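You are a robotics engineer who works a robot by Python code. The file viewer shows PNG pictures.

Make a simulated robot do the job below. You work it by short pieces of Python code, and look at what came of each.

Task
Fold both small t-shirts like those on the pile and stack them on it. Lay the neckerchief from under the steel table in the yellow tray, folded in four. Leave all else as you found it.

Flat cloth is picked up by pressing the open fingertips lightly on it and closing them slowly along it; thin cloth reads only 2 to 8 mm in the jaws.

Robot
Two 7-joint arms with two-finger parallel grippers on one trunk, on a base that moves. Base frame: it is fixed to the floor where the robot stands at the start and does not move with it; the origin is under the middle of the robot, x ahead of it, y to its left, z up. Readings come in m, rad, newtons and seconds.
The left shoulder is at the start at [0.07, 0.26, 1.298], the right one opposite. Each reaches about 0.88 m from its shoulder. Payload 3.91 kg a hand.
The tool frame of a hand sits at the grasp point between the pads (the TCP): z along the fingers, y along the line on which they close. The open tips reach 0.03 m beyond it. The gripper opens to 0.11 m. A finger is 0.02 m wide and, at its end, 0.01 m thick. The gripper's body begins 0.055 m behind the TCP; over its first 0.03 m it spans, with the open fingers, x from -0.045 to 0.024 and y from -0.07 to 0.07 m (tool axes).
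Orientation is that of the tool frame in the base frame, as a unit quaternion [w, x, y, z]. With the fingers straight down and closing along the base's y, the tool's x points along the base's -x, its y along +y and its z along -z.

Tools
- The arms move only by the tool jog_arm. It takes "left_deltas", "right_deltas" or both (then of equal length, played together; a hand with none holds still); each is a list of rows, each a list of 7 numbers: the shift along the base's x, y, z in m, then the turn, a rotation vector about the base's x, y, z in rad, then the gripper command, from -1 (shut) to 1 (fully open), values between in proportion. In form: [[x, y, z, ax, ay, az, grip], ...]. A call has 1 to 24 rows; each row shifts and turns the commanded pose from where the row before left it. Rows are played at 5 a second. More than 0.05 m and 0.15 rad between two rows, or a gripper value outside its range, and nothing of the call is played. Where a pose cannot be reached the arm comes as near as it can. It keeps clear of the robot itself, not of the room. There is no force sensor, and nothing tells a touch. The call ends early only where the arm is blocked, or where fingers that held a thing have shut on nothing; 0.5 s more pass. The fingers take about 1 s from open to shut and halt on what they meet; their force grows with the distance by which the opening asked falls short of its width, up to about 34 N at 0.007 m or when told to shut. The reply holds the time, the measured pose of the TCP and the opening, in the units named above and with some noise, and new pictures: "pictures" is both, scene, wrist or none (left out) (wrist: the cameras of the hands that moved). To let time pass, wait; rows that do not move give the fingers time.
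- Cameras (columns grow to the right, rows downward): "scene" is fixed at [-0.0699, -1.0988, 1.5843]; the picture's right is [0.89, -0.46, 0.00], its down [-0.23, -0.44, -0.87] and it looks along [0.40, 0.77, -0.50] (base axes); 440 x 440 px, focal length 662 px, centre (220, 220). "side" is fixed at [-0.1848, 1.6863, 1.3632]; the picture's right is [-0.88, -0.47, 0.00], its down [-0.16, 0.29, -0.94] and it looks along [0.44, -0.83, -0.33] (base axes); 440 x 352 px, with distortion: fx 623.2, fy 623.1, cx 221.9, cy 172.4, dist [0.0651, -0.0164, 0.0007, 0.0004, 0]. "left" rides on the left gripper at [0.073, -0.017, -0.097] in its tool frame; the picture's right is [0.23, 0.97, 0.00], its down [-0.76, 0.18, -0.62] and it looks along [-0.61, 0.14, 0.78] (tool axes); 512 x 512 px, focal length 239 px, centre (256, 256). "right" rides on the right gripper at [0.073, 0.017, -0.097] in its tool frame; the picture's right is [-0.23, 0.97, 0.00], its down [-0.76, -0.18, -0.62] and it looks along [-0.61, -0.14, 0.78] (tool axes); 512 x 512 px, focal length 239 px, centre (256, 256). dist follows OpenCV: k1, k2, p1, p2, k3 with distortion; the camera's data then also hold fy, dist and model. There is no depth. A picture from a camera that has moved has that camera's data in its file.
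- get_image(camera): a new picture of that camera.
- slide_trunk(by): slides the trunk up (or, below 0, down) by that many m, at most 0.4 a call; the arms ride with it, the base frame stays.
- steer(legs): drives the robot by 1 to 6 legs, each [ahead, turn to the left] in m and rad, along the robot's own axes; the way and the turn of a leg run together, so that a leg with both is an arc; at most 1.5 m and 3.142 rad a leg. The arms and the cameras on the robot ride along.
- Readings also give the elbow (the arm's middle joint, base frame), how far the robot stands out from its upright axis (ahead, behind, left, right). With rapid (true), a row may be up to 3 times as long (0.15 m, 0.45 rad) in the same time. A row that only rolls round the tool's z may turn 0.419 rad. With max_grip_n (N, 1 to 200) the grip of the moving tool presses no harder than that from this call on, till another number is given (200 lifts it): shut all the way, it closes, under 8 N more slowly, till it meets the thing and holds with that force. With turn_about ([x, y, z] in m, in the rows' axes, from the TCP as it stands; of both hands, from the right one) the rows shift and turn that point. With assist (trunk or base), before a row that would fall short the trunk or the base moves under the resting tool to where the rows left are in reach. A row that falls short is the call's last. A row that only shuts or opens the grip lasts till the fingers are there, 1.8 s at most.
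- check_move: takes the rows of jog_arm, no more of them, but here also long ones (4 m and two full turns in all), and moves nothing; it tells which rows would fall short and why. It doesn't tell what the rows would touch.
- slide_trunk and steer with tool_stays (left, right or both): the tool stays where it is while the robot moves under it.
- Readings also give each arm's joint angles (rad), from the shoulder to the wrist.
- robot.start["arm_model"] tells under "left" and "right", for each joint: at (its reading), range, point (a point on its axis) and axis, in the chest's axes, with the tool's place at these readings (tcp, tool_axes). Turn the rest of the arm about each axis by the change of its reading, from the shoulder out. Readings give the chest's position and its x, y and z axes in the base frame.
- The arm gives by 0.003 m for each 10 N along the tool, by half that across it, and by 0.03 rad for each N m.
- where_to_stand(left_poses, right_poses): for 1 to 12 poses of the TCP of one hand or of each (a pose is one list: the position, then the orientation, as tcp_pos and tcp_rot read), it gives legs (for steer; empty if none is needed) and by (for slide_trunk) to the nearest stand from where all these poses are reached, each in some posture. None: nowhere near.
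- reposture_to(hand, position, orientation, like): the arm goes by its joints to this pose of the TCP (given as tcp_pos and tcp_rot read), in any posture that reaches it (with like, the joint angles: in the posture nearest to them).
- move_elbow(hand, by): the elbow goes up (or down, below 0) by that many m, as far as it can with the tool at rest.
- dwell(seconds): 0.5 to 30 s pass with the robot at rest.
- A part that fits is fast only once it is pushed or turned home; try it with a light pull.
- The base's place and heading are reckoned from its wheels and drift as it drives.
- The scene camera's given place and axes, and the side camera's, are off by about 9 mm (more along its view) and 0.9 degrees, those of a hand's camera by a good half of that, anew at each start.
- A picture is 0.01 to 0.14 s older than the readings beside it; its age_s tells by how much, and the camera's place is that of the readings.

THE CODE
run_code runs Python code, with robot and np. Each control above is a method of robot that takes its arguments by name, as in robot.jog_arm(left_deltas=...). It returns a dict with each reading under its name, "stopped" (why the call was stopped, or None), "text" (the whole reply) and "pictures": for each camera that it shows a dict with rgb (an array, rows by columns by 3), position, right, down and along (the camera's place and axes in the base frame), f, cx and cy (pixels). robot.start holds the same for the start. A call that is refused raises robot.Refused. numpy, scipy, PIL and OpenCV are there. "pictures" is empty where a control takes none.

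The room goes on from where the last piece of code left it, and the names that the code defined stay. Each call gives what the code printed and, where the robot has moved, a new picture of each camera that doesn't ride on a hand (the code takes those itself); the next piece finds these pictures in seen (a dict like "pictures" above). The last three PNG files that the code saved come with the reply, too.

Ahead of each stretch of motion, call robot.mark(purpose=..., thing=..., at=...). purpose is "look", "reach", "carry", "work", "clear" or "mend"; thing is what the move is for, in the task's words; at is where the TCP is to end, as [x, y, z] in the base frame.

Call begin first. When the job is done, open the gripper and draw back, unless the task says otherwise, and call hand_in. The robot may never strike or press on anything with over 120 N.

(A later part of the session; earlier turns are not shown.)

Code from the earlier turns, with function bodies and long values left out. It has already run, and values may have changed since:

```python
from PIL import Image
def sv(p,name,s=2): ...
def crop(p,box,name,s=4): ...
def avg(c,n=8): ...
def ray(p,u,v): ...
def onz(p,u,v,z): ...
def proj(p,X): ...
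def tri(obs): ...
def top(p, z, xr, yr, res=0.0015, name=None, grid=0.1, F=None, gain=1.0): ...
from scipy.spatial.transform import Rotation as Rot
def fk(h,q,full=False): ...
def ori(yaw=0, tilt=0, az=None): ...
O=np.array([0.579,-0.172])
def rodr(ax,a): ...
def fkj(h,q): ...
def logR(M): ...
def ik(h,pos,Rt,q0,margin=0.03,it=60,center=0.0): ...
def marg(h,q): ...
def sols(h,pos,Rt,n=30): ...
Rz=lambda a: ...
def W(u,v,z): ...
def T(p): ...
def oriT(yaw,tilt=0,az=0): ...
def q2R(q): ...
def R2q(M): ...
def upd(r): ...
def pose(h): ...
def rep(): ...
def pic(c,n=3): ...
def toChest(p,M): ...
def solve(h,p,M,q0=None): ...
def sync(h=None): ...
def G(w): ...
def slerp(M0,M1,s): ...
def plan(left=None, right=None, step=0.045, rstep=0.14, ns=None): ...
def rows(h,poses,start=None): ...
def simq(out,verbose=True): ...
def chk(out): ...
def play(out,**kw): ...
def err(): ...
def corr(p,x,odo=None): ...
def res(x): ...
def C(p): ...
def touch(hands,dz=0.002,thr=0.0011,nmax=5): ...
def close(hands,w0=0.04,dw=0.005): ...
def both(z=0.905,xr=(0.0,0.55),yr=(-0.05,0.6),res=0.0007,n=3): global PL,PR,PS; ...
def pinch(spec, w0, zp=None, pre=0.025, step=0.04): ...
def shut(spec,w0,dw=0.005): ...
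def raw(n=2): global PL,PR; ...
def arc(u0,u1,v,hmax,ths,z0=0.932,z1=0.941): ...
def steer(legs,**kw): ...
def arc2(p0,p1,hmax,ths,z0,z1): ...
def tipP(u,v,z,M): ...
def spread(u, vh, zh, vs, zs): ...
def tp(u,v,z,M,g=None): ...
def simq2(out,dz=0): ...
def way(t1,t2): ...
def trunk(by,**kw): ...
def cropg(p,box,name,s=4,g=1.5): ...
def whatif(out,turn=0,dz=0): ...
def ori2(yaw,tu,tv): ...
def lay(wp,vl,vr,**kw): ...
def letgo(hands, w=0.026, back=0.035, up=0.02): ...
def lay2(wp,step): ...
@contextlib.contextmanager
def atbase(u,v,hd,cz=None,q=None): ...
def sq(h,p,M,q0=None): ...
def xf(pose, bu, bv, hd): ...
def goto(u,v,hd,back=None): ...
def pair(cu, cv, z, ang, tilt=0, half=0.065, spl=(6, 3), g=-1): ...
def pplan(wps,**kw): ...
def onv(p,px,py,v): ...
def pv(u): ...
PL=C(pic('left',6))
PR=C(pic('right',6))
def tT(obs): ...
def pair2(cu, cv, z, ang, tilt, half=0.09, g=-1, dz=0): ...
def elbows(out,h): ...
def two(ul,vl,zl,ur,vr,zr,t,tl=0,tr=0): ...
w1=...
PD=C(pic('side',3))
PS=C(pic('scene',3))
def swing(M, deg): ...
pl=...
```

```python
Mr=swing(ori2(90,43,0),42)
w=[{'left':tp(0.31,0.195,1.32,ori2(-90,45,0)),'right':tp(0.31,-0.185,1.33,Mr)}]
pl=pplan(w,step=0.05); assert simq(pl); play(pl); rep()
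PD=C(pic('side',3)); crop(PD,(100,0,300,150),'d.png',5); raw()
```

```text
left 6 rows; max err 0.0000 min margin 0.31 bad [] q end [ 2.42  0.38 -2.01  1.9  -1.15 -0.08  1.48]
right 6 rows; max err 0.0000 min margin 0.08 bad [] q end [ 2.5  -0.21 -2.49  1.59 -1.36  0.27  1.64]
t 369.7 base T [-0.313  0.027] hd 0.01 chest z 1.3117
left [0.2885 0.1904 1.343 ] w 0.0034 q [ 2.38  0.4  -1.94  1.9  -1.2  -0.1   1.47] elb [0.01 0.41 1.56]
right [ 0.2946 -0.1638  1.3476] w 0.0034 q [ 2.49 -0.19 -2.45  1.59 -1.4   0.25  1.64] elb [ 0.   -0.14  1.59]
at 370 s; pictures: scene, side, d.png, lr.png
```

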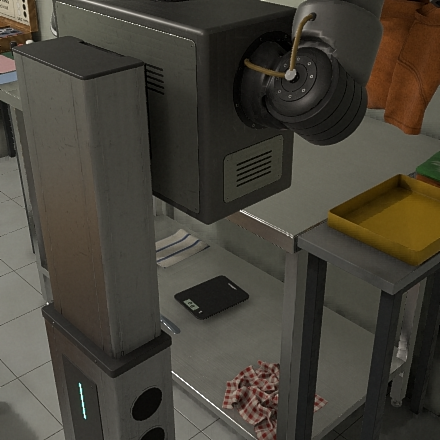

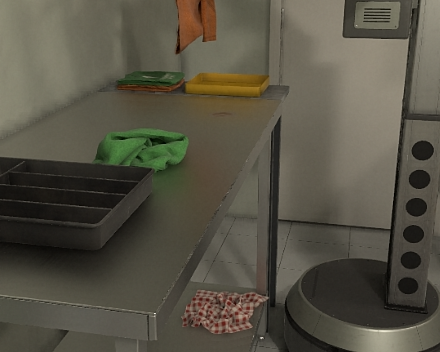

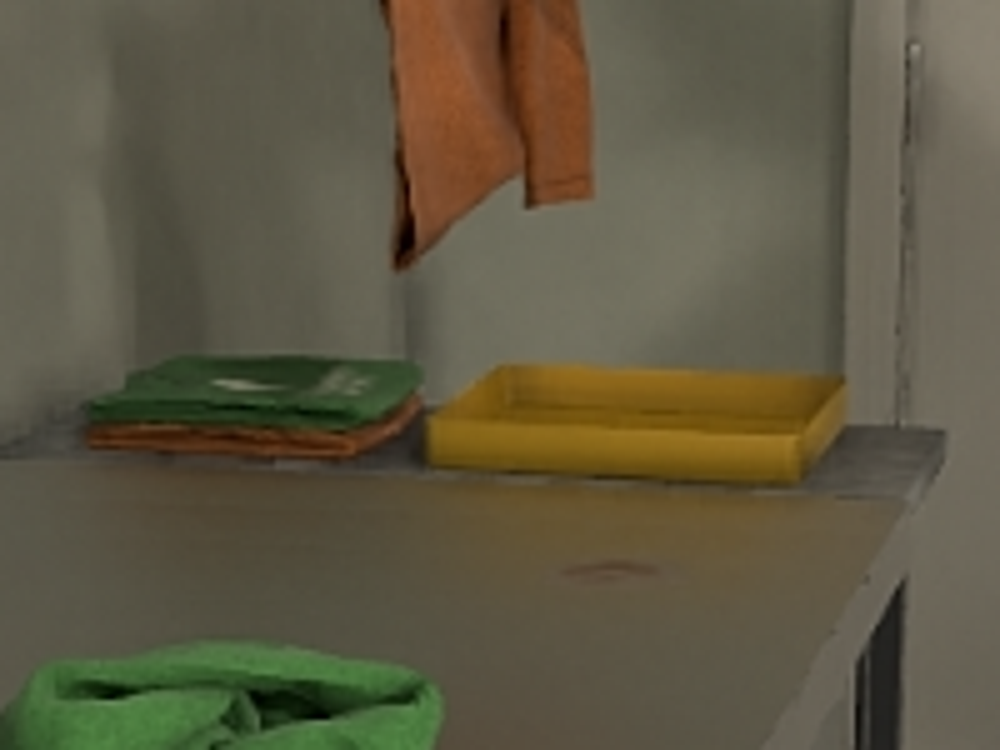

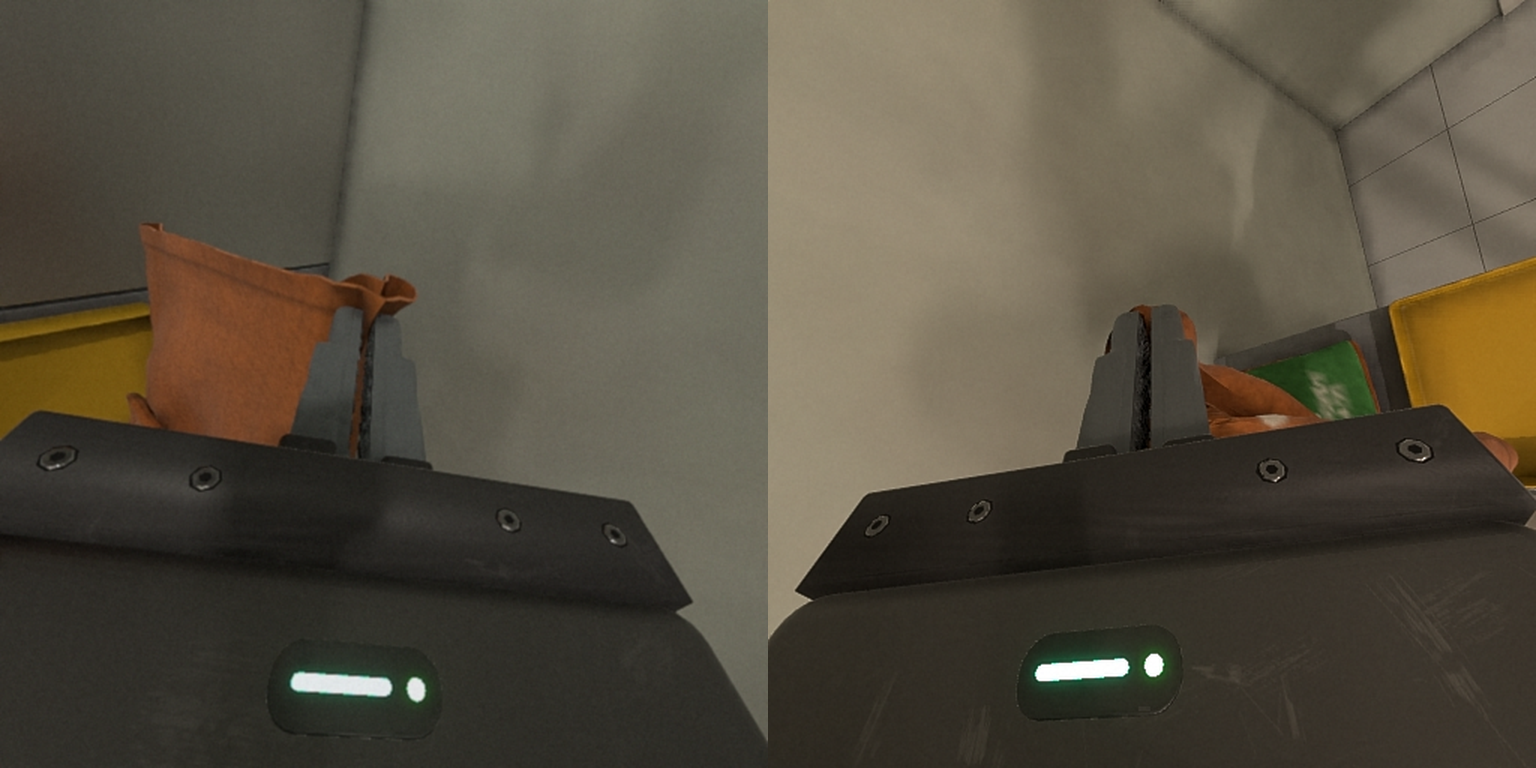

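```python
PS=C(pic('scene',8)); im=Image.fromarray(np.clip(PS['rgb'].astype(float)*1.8,0,255).astype(np.uint8)).crop((340,0,440,150)).resize((700,1050),Image.LANCZOS); im.save('s.png')
```

```text
at 371 s; pictures: s.png
```

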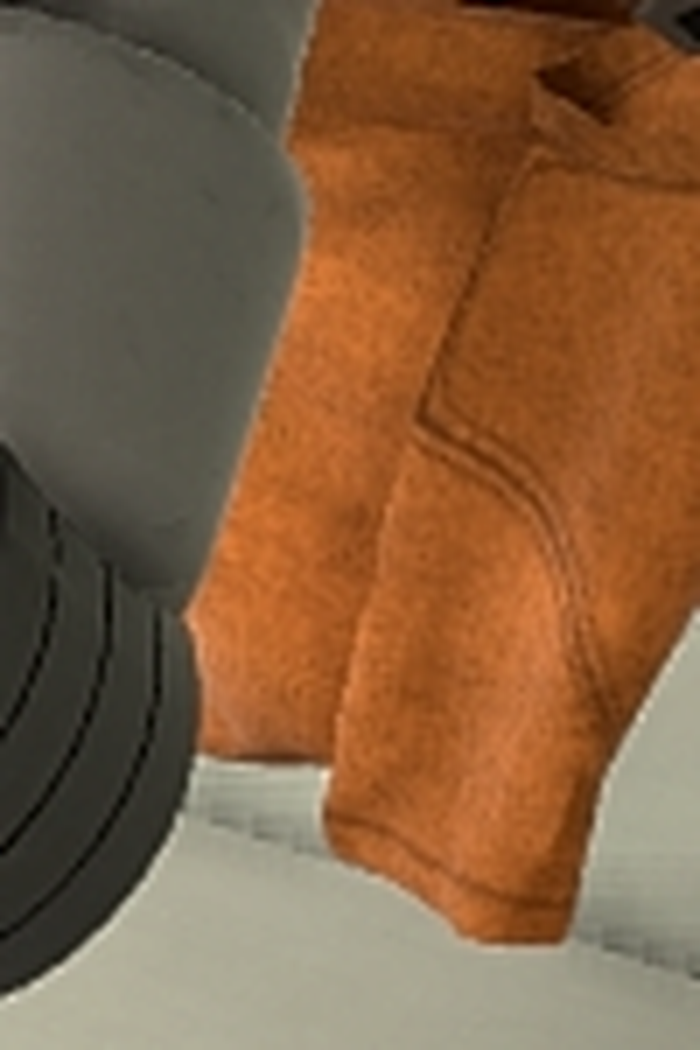

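```python
Mr=swing(ori2(90,45,0),30); Ml=ori2(-90,55,0)
def fr(du,dv,dz): return {'left':tp(0.31+du,0.178+dv,1.42+dz,Ml),'right':tp(0.31+du,-0.185+dv,1.32+dz,Mr)}
pl=pplan([fr(-0.03,-0.03,0)]); assert simq(pl); play(pl)
PS=C(pic('scene',2)); Image.fromarray(np.clip(PS['rgb'].astype(float)*1.8,0,255).astype(np.uint8)).crop((300,0,440,150)).resize((700,750),Image.LANCZOS).save('s.png')
PD=C(pic('side',3)); crop(PD,(100,0,300,150),'d.png',5); raw()
sw=[fr(0.05,-0.02,0.01),fr(0.10,0.07,0.02),fr(0.11,0.18,0.01),fr(0.11,0.22,0)]
pl=pplan(sw,step=1); simq(pl)
```

```text
left 3 rows; max err 0.0000 min margin 0.28 bad [] q end [ 2.62  0.28 -1.97  1.91 -1.18 -0.04  1.6 ]
right 3 rows; max err 0.0000 min margin 0.12 bad [] q end [ 2.59  0.05 -2.37  1.94 -1.28  0.08  1.77]
left 4 rows; max err 0.0000 min margin 0.32 bad [] q end [ 2.3   0.71 -1.85  1.37 -1.11 -0.09  0.66]
right 4 rows; max err 0.0521 min margin 0.02 bad [2, 3] q end [ 2.15 -0.38 -2.11  0.78 -1.45 -0.01  1.22]
at 373 s; pictures: scene, side, s.png, d.png, lr.png
```

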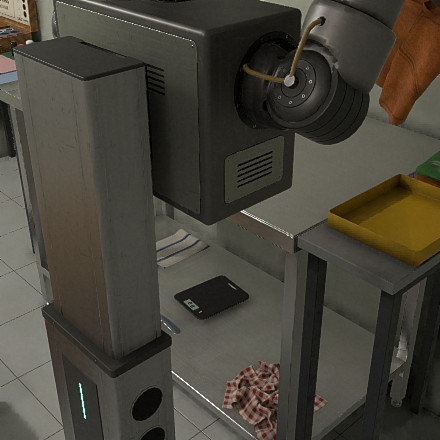

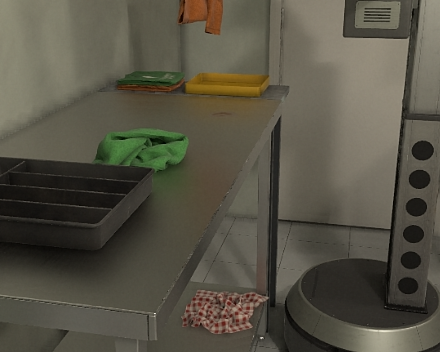

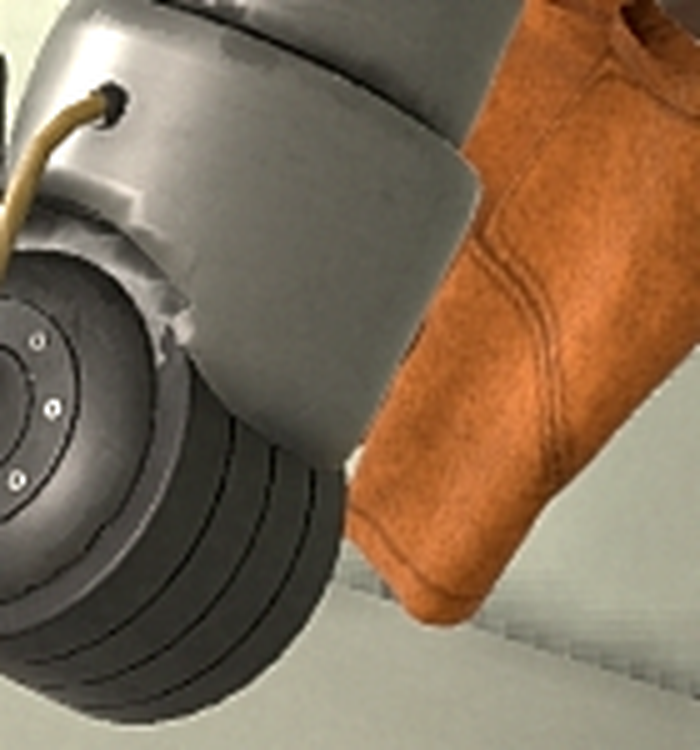

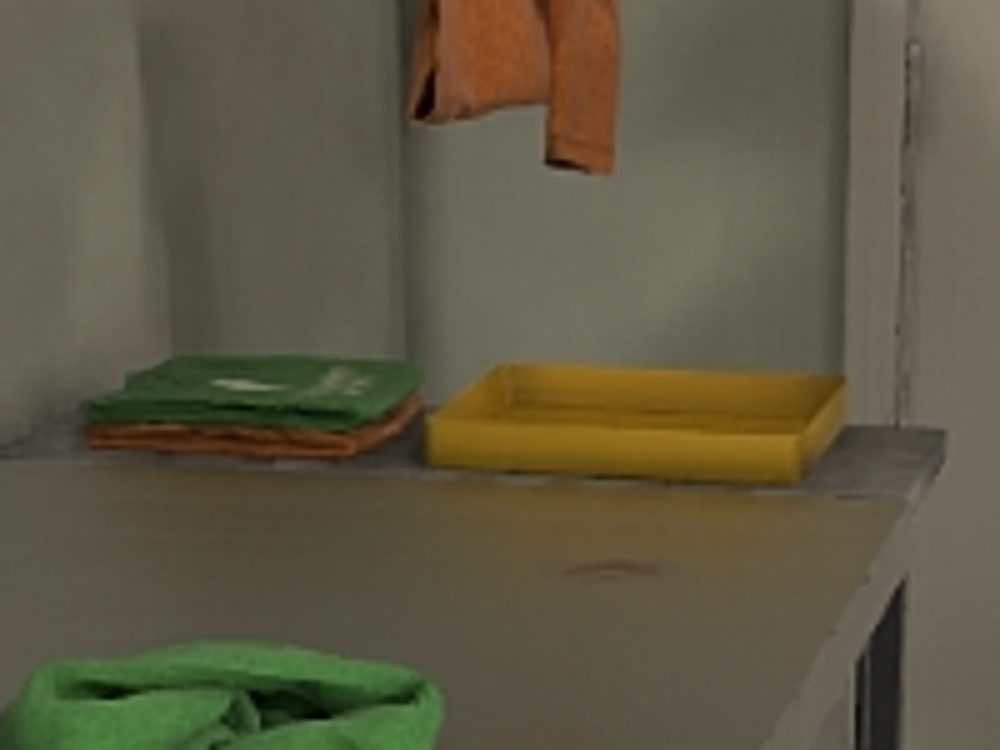

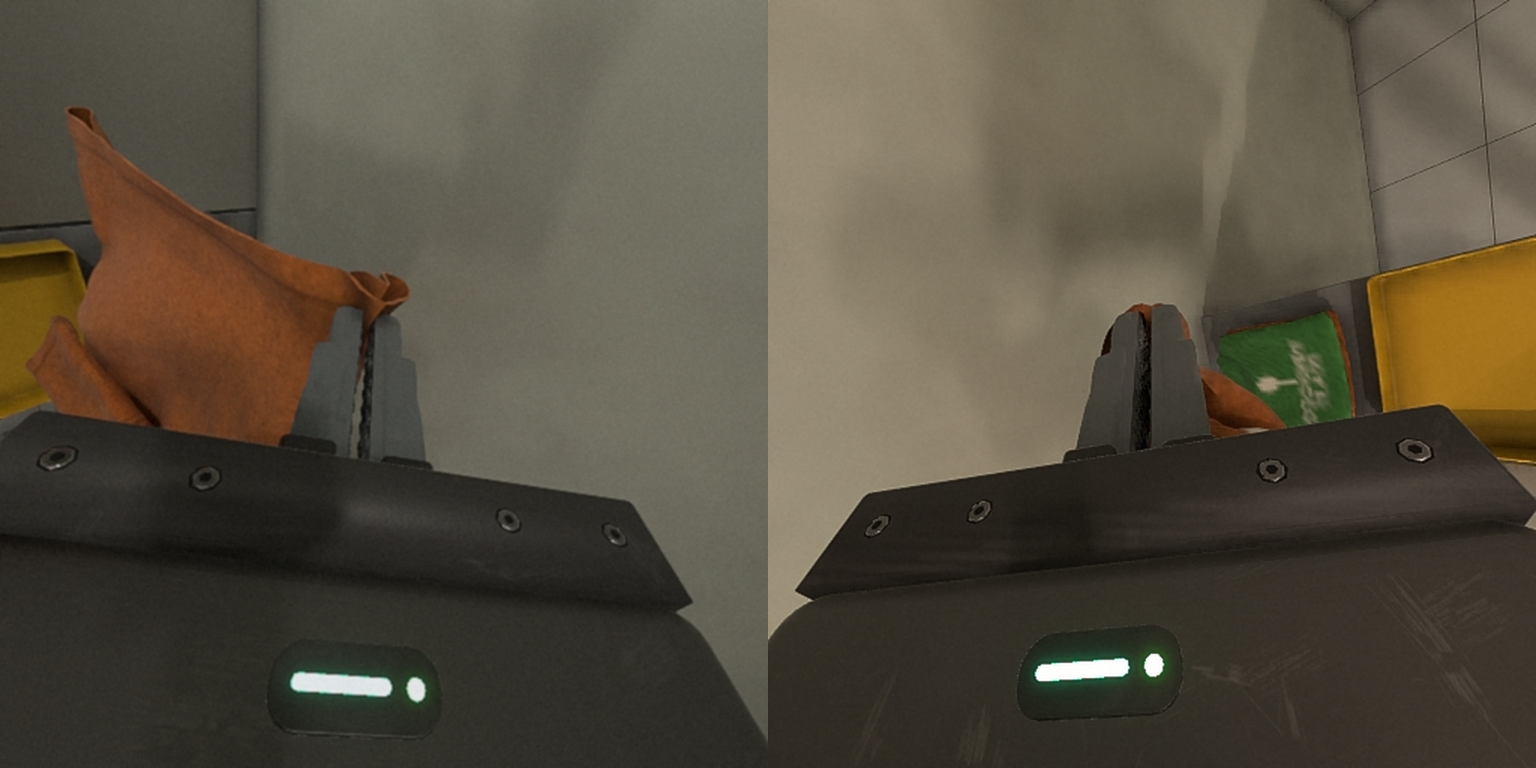

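```python
sw=[fr(0.0,-0.04,-0.07),fr(0.02,0.02,0.055),fr(0.0,-0.04,-0.07),fr(0.02,0.02,0.055),fr(0.01,0.0,-0.02),fr(0.01,0.0,-0.02)]
pl=pplan(sw,step=1); assert simq(pl); play(pl,rapid=True)
PS=C(pic('scene',2)); Image.fromarray(np.clip(PS['rgb'].astype(float)*1.8,0,255).astype(np.uint8)).crop((300,0,440,170)).resize((700,850),Image.LANCZOS).save('s.png')
PD=C(pic('side',3)); crop(PD,(100,0,300,150),'d.png',5); raw(); rep()
```

```text
left 6 rows; max err 0.0000 min margin 0.29 bad [] q end [ 2.51  0.34 -1.98  1.85 -1.16 -0.13  1.48]
right 6 rows; max err 0.0000 min margin 0.16 bad [] q end [ 2.48 -0.02 -2.37  1.76 -1.28  0.07  1.72]
t 376.5 base T [-0.312  0.027] hd 0.008 chest z 1.3115
left [0.2975 0.1669 1.4177] w 0.0034 q [ 2.51  0.34 -1.98  1.84 -1.16 -0.13  1.48] elb [-0.02  0.39  1.6 ]
right [ 0.3034 -0.176   1.3183] w 0.0036 q [ 2.5  -0.04 -2.41  1.77 -1.23  0.08  1.74] elb [ 0.01 -0.2   1.6 ]
at 377 s; pictures: scene, side, s.png, d.png, lr.png
```

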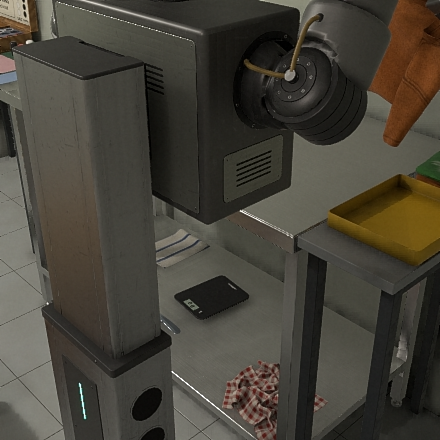

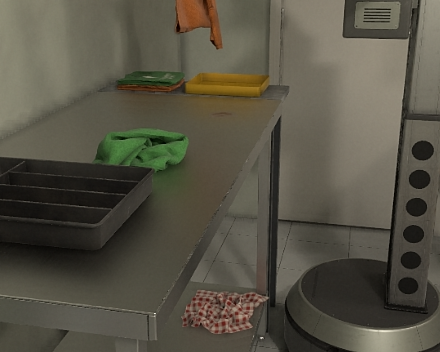

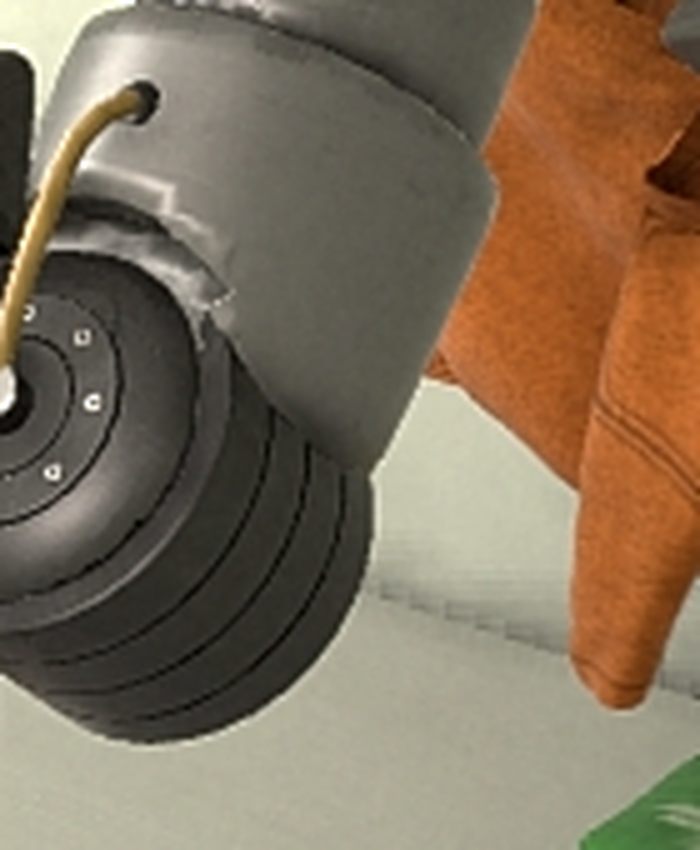

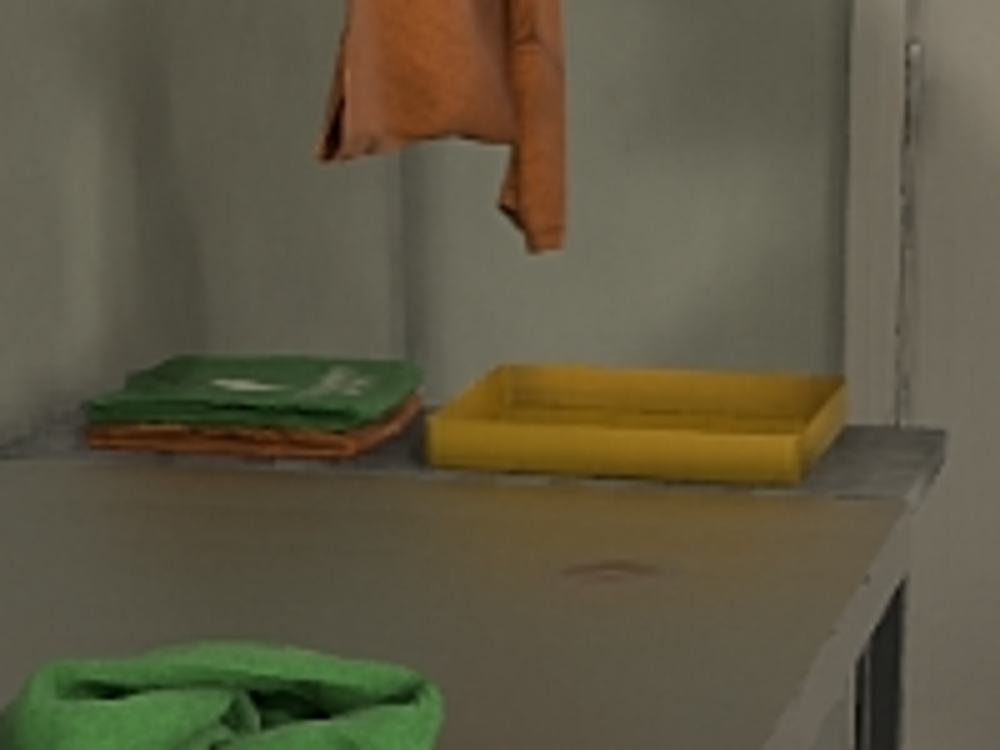

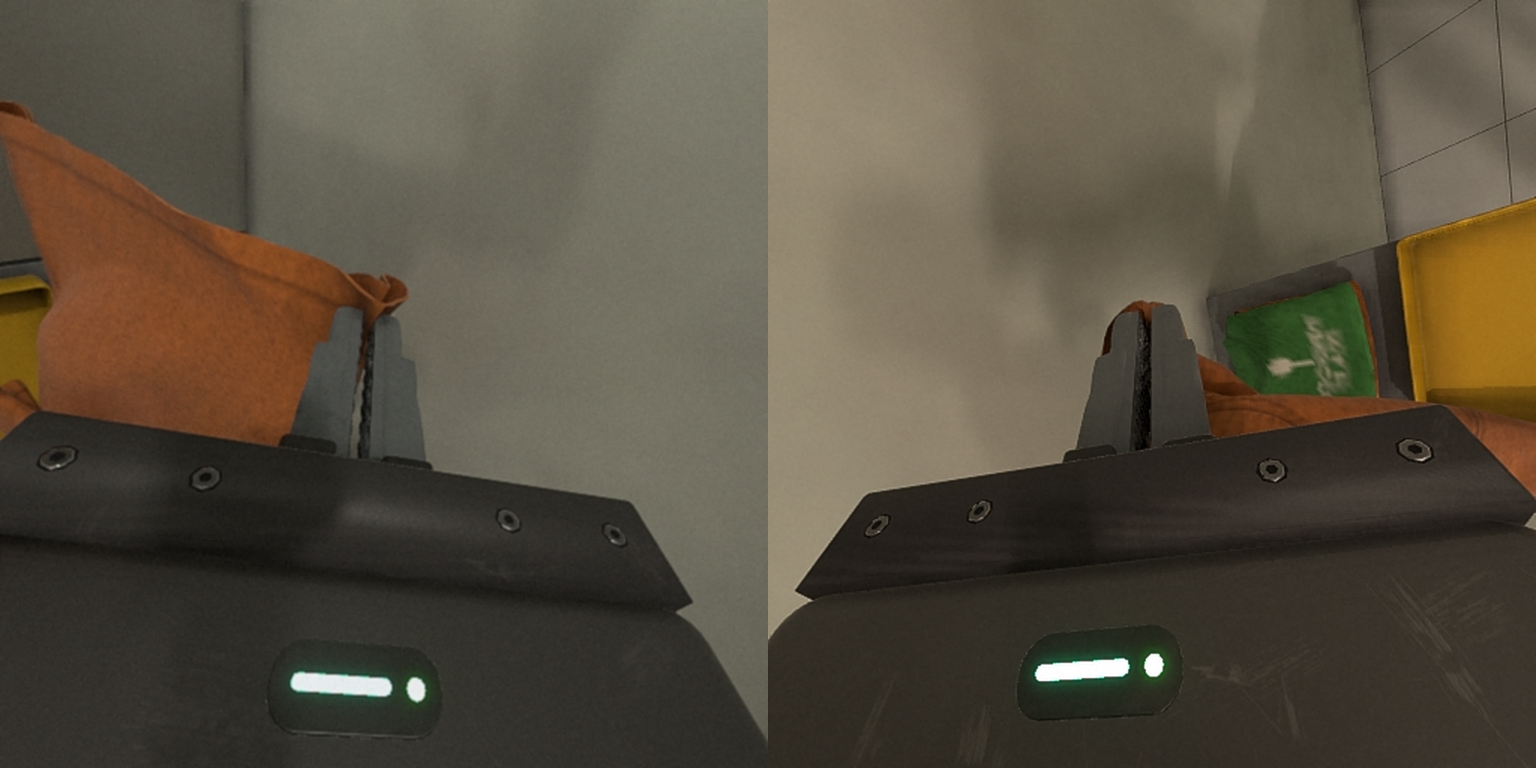

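```python
legs=goto(-0.315,0.29,0.0,back=False); print(legs)
robot.mark(purpose='carry',thing='orange t-shirt',at=list(W(0.16,0.10,0.94)))
steer(legs)
PS=C(pic('scene',2)); Image.fromarray(np.clip(PS['rgb'].astype(float)*1.8,0,255).astype(np.uint8)).crop((200,0,440,200)).resize((960,800),Image.LANCZOS).save('s.png')
PD=C(pic('side',3)); crop(PD,(100,0,300,150),'d.png',5); raw()
```

```text
[[0, 1.5731615111939057], [0.2634249352424803, 0], [0, -1.5811615111939061]]
t 386.9 base T [-0.331  0.288] hd 0.05 chest z 1.3116
left [0.2719 0.4615 1.4178] w 0.0031 q [ 2.51  0.35 -1.97  1.85 -1.16 -0.13  1.47] elb [-0.05  0.66  1.6 ]
right [0.2919 0.1177 1.3208] w 0.0034 q [ 2.5  -0.04 -2.4   1.76 -1.24  0.08  1.73] elb [-0.    0.08  1.6 ]
at 387 s; pictures: scene, side, s.png, d.png, lr.png
```

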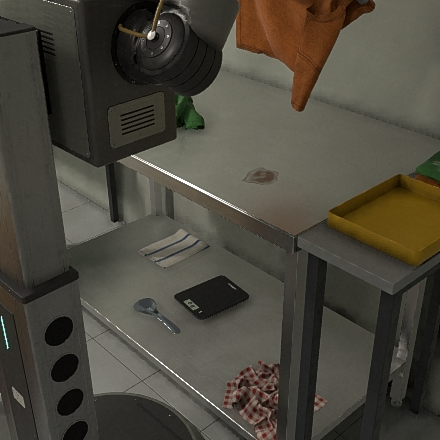

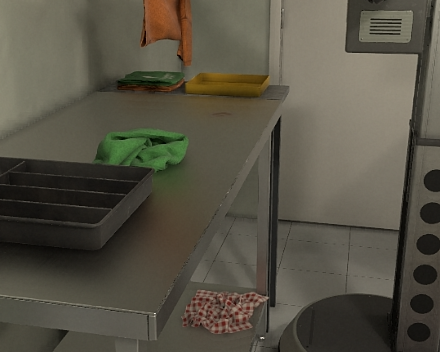

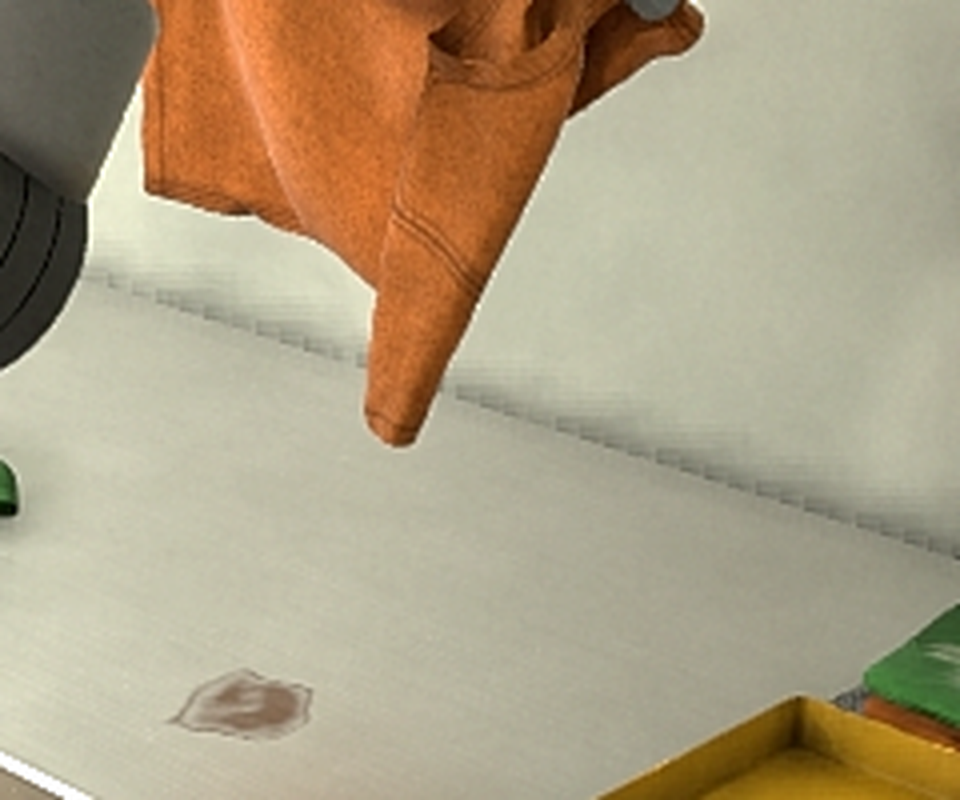

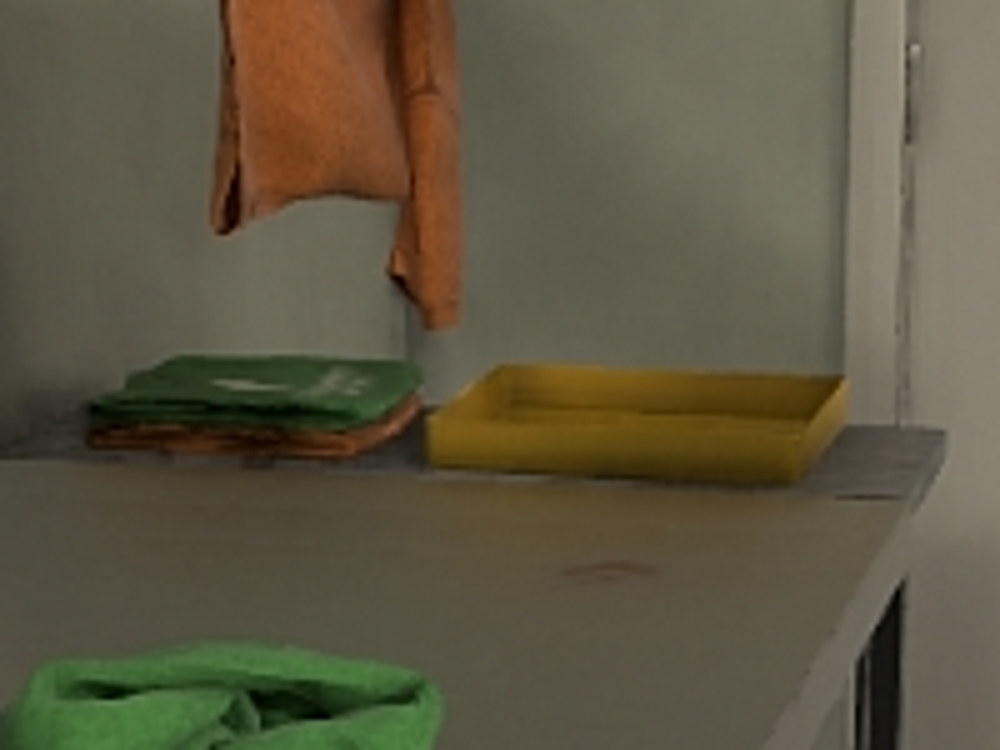

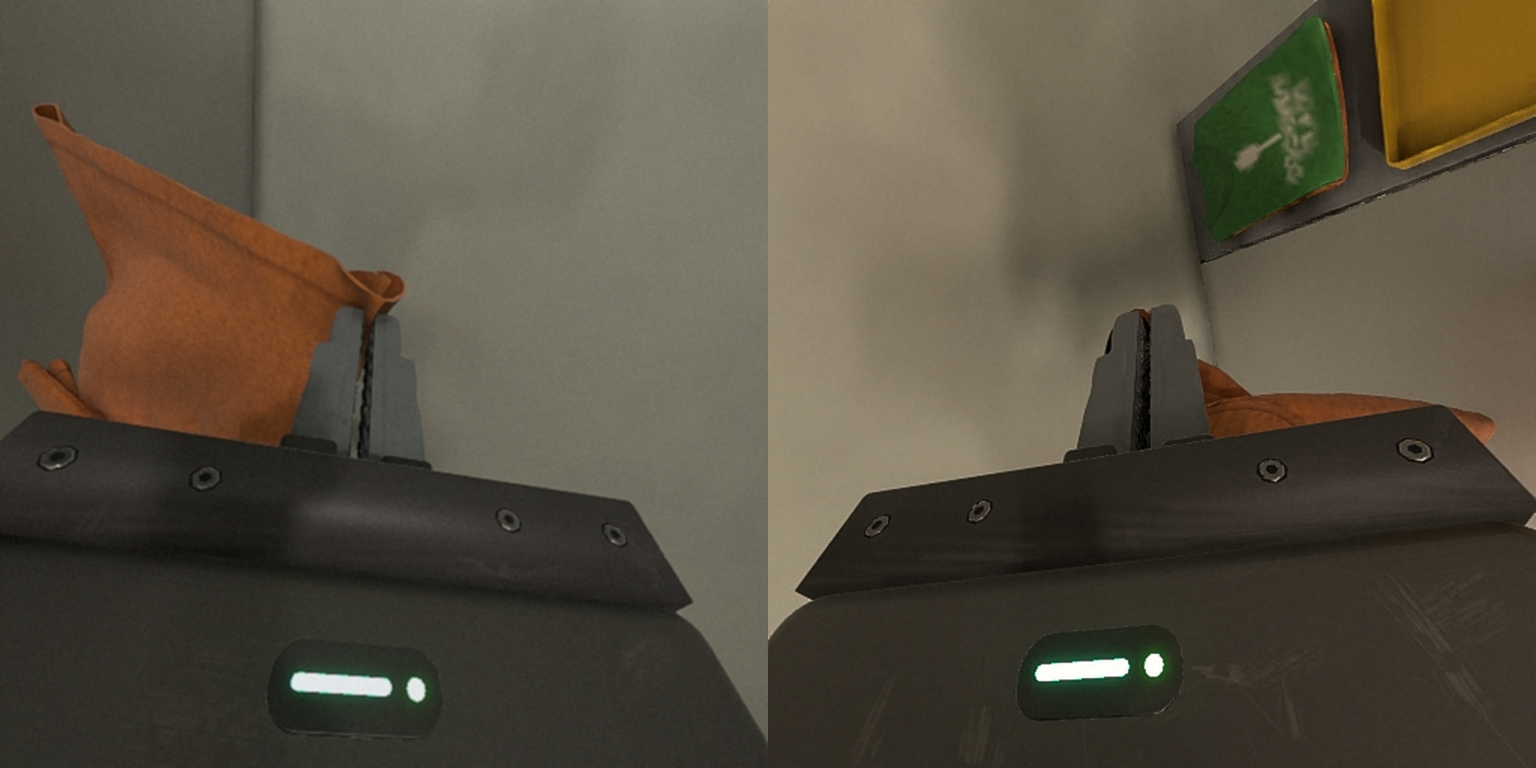

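```python
def RR(yaw,t,s): return swing(ori2(yaw,t,0),s)
w=[{'left':tp(0.43,0.335,1.31,ori2(-90,55,0)),'right':tp(0.45,-0.02,1.235,RR(115,52,15))},
   {'left':tp(0.47,0.345,1.24,ori2(-90,55,0)),'right':tp(0.49,-0.015,1.18,RR(125,55,10))},
   {'left':tp(0.45,0.465,1.20,ori2(-90,50,0)),'right':tp(0.48,0.10,1.135,RR(125,55,10))}]
pl=pplan(w,step=[0.045,0.03,0.03]); assert simq(pl); t=chk(pl); play(pl); rep()
PS=C(pic('scene',2)); Image.fromarray(np.clip(PS['rgb'].astype(float)*1.8,0,255).astype(np.uint8)).crop((200,0,440,200)).resize((960,800),Image.LANCZOS).save('s.png')
PD=C(pic('side',3)); crop(PD,(60,0,260,150),'d.png',5); raw()
```

```text
left 13 rows; max err 0.0000 min margin 0.32 bad [] q end [ 1.82  0.32 -1.72  1.33 -1.04 -0.46  0.88]
right 13 rows; max err 0.0000 min margin 0.20 bad [] q end [ 1.45  0.46 -1.38  1.41 -0.93 -1.03 -0.01]
check: every row is in reach
t 391.2 base T [-0.331  0.288] hd 0.052 chest z 1.3113
left [0.4271 0.4609 1.2208] w 0.0031 q [ 2.04  0.22 -2.18  1.38 -0.78 -0.25  1.14] elb [0.07 0.63 1.47]
right [0.4541 0.1031 1.1503] w 0.0034 q [ 1.82  0.35 -2.07  1.43 -0.85 -0.74  0.51] elb [ 0.12 -0.06  1.39]
at 392 s; pictures: scene, side, s.png, d.png, lr.png
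```

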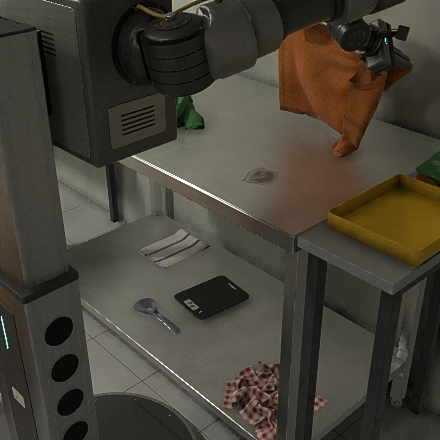

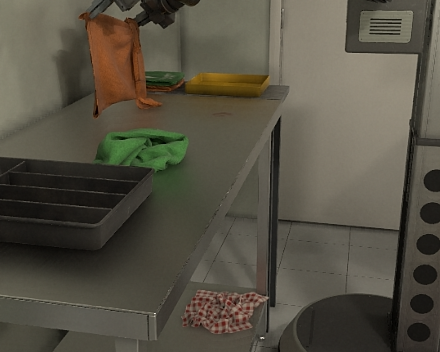

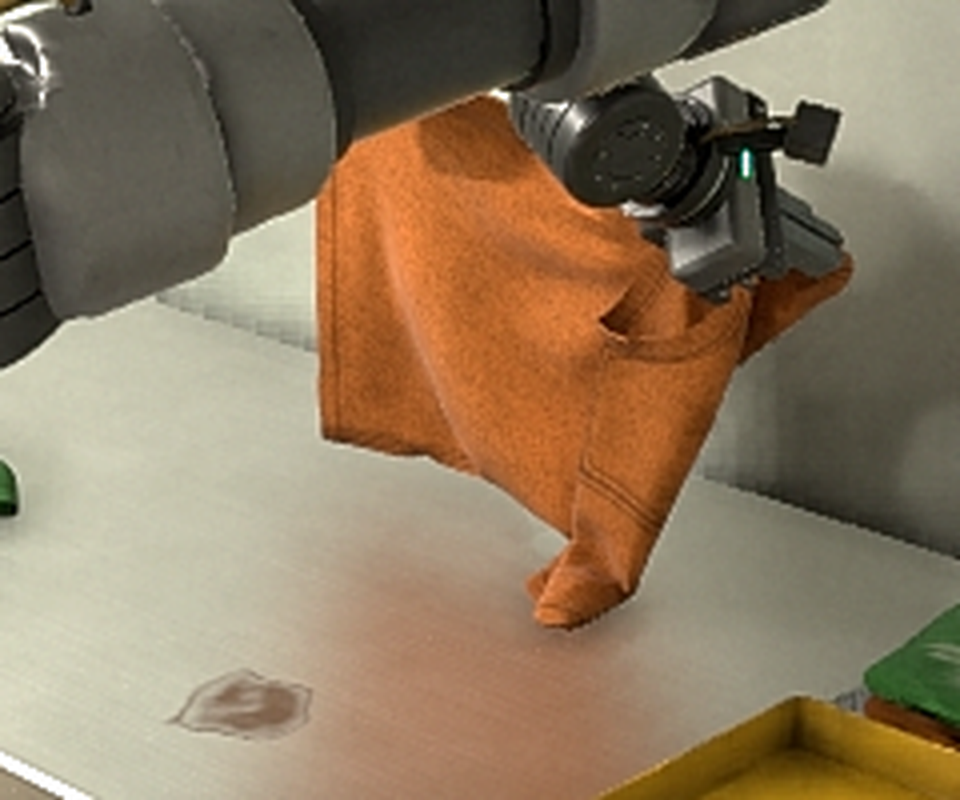

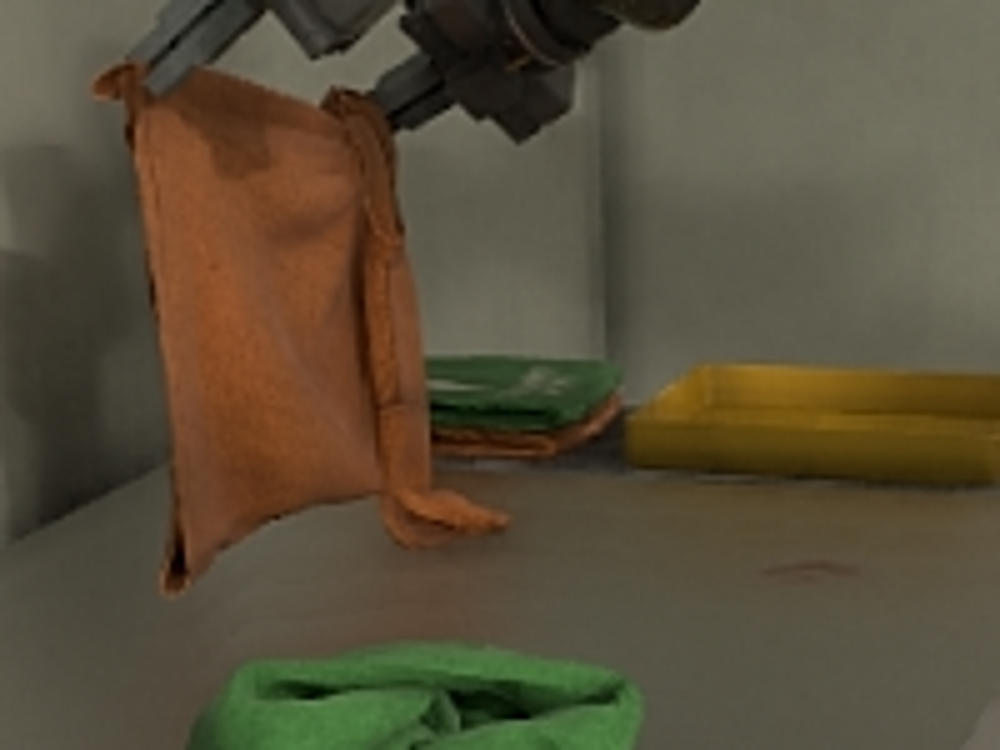

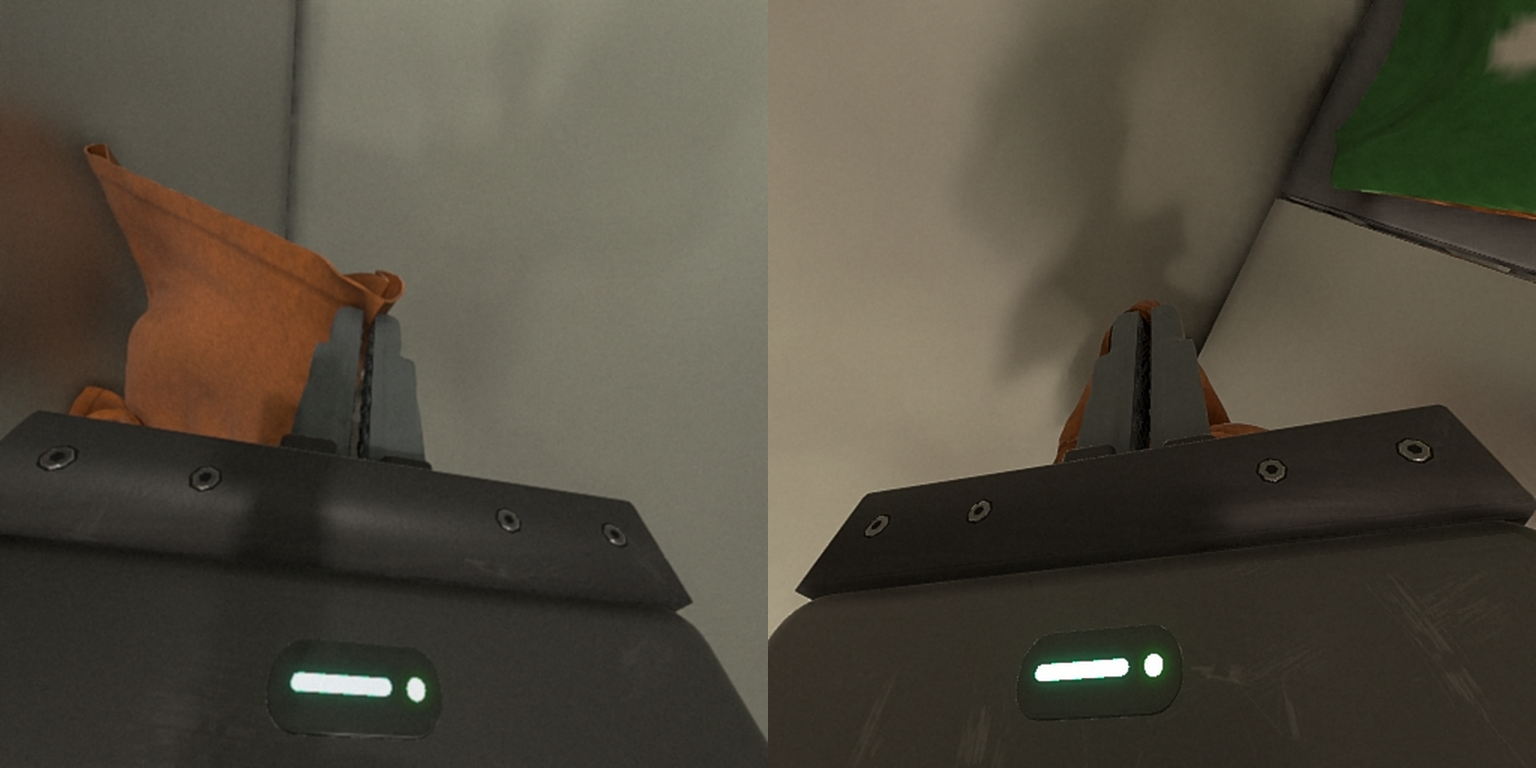

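```python
def fr(du,dv,dz): return {'left':tp(0.40+du,0.375+dv,1.485+dz,ori2(-90,68,0)),'right':tp(0.40+du,0.085+dv,1.265+dz,RR(110,52,12))}
pl=pplan([fr(0,0,0)],step=0.05); assert simq(pl); play(pl)
sw=[fr(0.0,-0.04,-0.05),fr(0.0,0.04,0.06),fr(0.0,-0.04,-0.05),fr(0.0,0.04,0.06),fr(0.0,0.01,0.0),fr(0.0,0.01,0.0)]
pl=pplan(sw,step=1); assert simq(pl); play(pl,rapid=True); rep()
def looks():
    global PS,PD
    PS=C(pic('scene',2)); Image.fromarray(np.clip(PS['rgb'].astype(float)*1.8,0,255).astype(np.uint8)).crop((180,0,440,210)).resize((1040,840),Image.LANCZOS).save('s.png')
    PD=C(pic('side',3)); crop(PD,(60,0,280,160),'d.png',4); raw()
looks()
```

```text
left 6 rows; max err 0.0000 min margin 0.33 bad [] q end [ 2.34  0.12 -1.81  1.3  -1.14 -0.3   1.14]
right 6 rows; max err 0.0000 min margin 0.27 bad [] q end [ 2.2   0.33 -2.13  1.7  -1.2  -0.45  1.11]
left 6 rows; max err 0.0000 min margin 0.32 bad [] q end [ 2.34  0.14 -1.81  1.31 -1.13 -0.3   1.13]
right 6 rows; max err 0.0000 min margin 0.26 bad [] q end [ 2.2   0.31 -2.13  1.69 -1.19 -0.44  1.12]
t 396.3 base T [-0.33   0.288] hd 0.05 chest z 1.3119
left [0.3747 0.3779 1.4952] w 0.0031 q [ 2.44  0.1  -2.    1.35 -1.01 -0.2   1.23] elb [-0.01  0.57  1.59]
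right [0.3778 0.0962 1.279 ] w 0.0034 q [ 2.18  0.32 -2.1   1.69 -1.22 -0.46  1.12] elb [ 0.07 -0.05  1.51]
at 397 s; pictures: scene, side, s.png, d.png, lr.png
```

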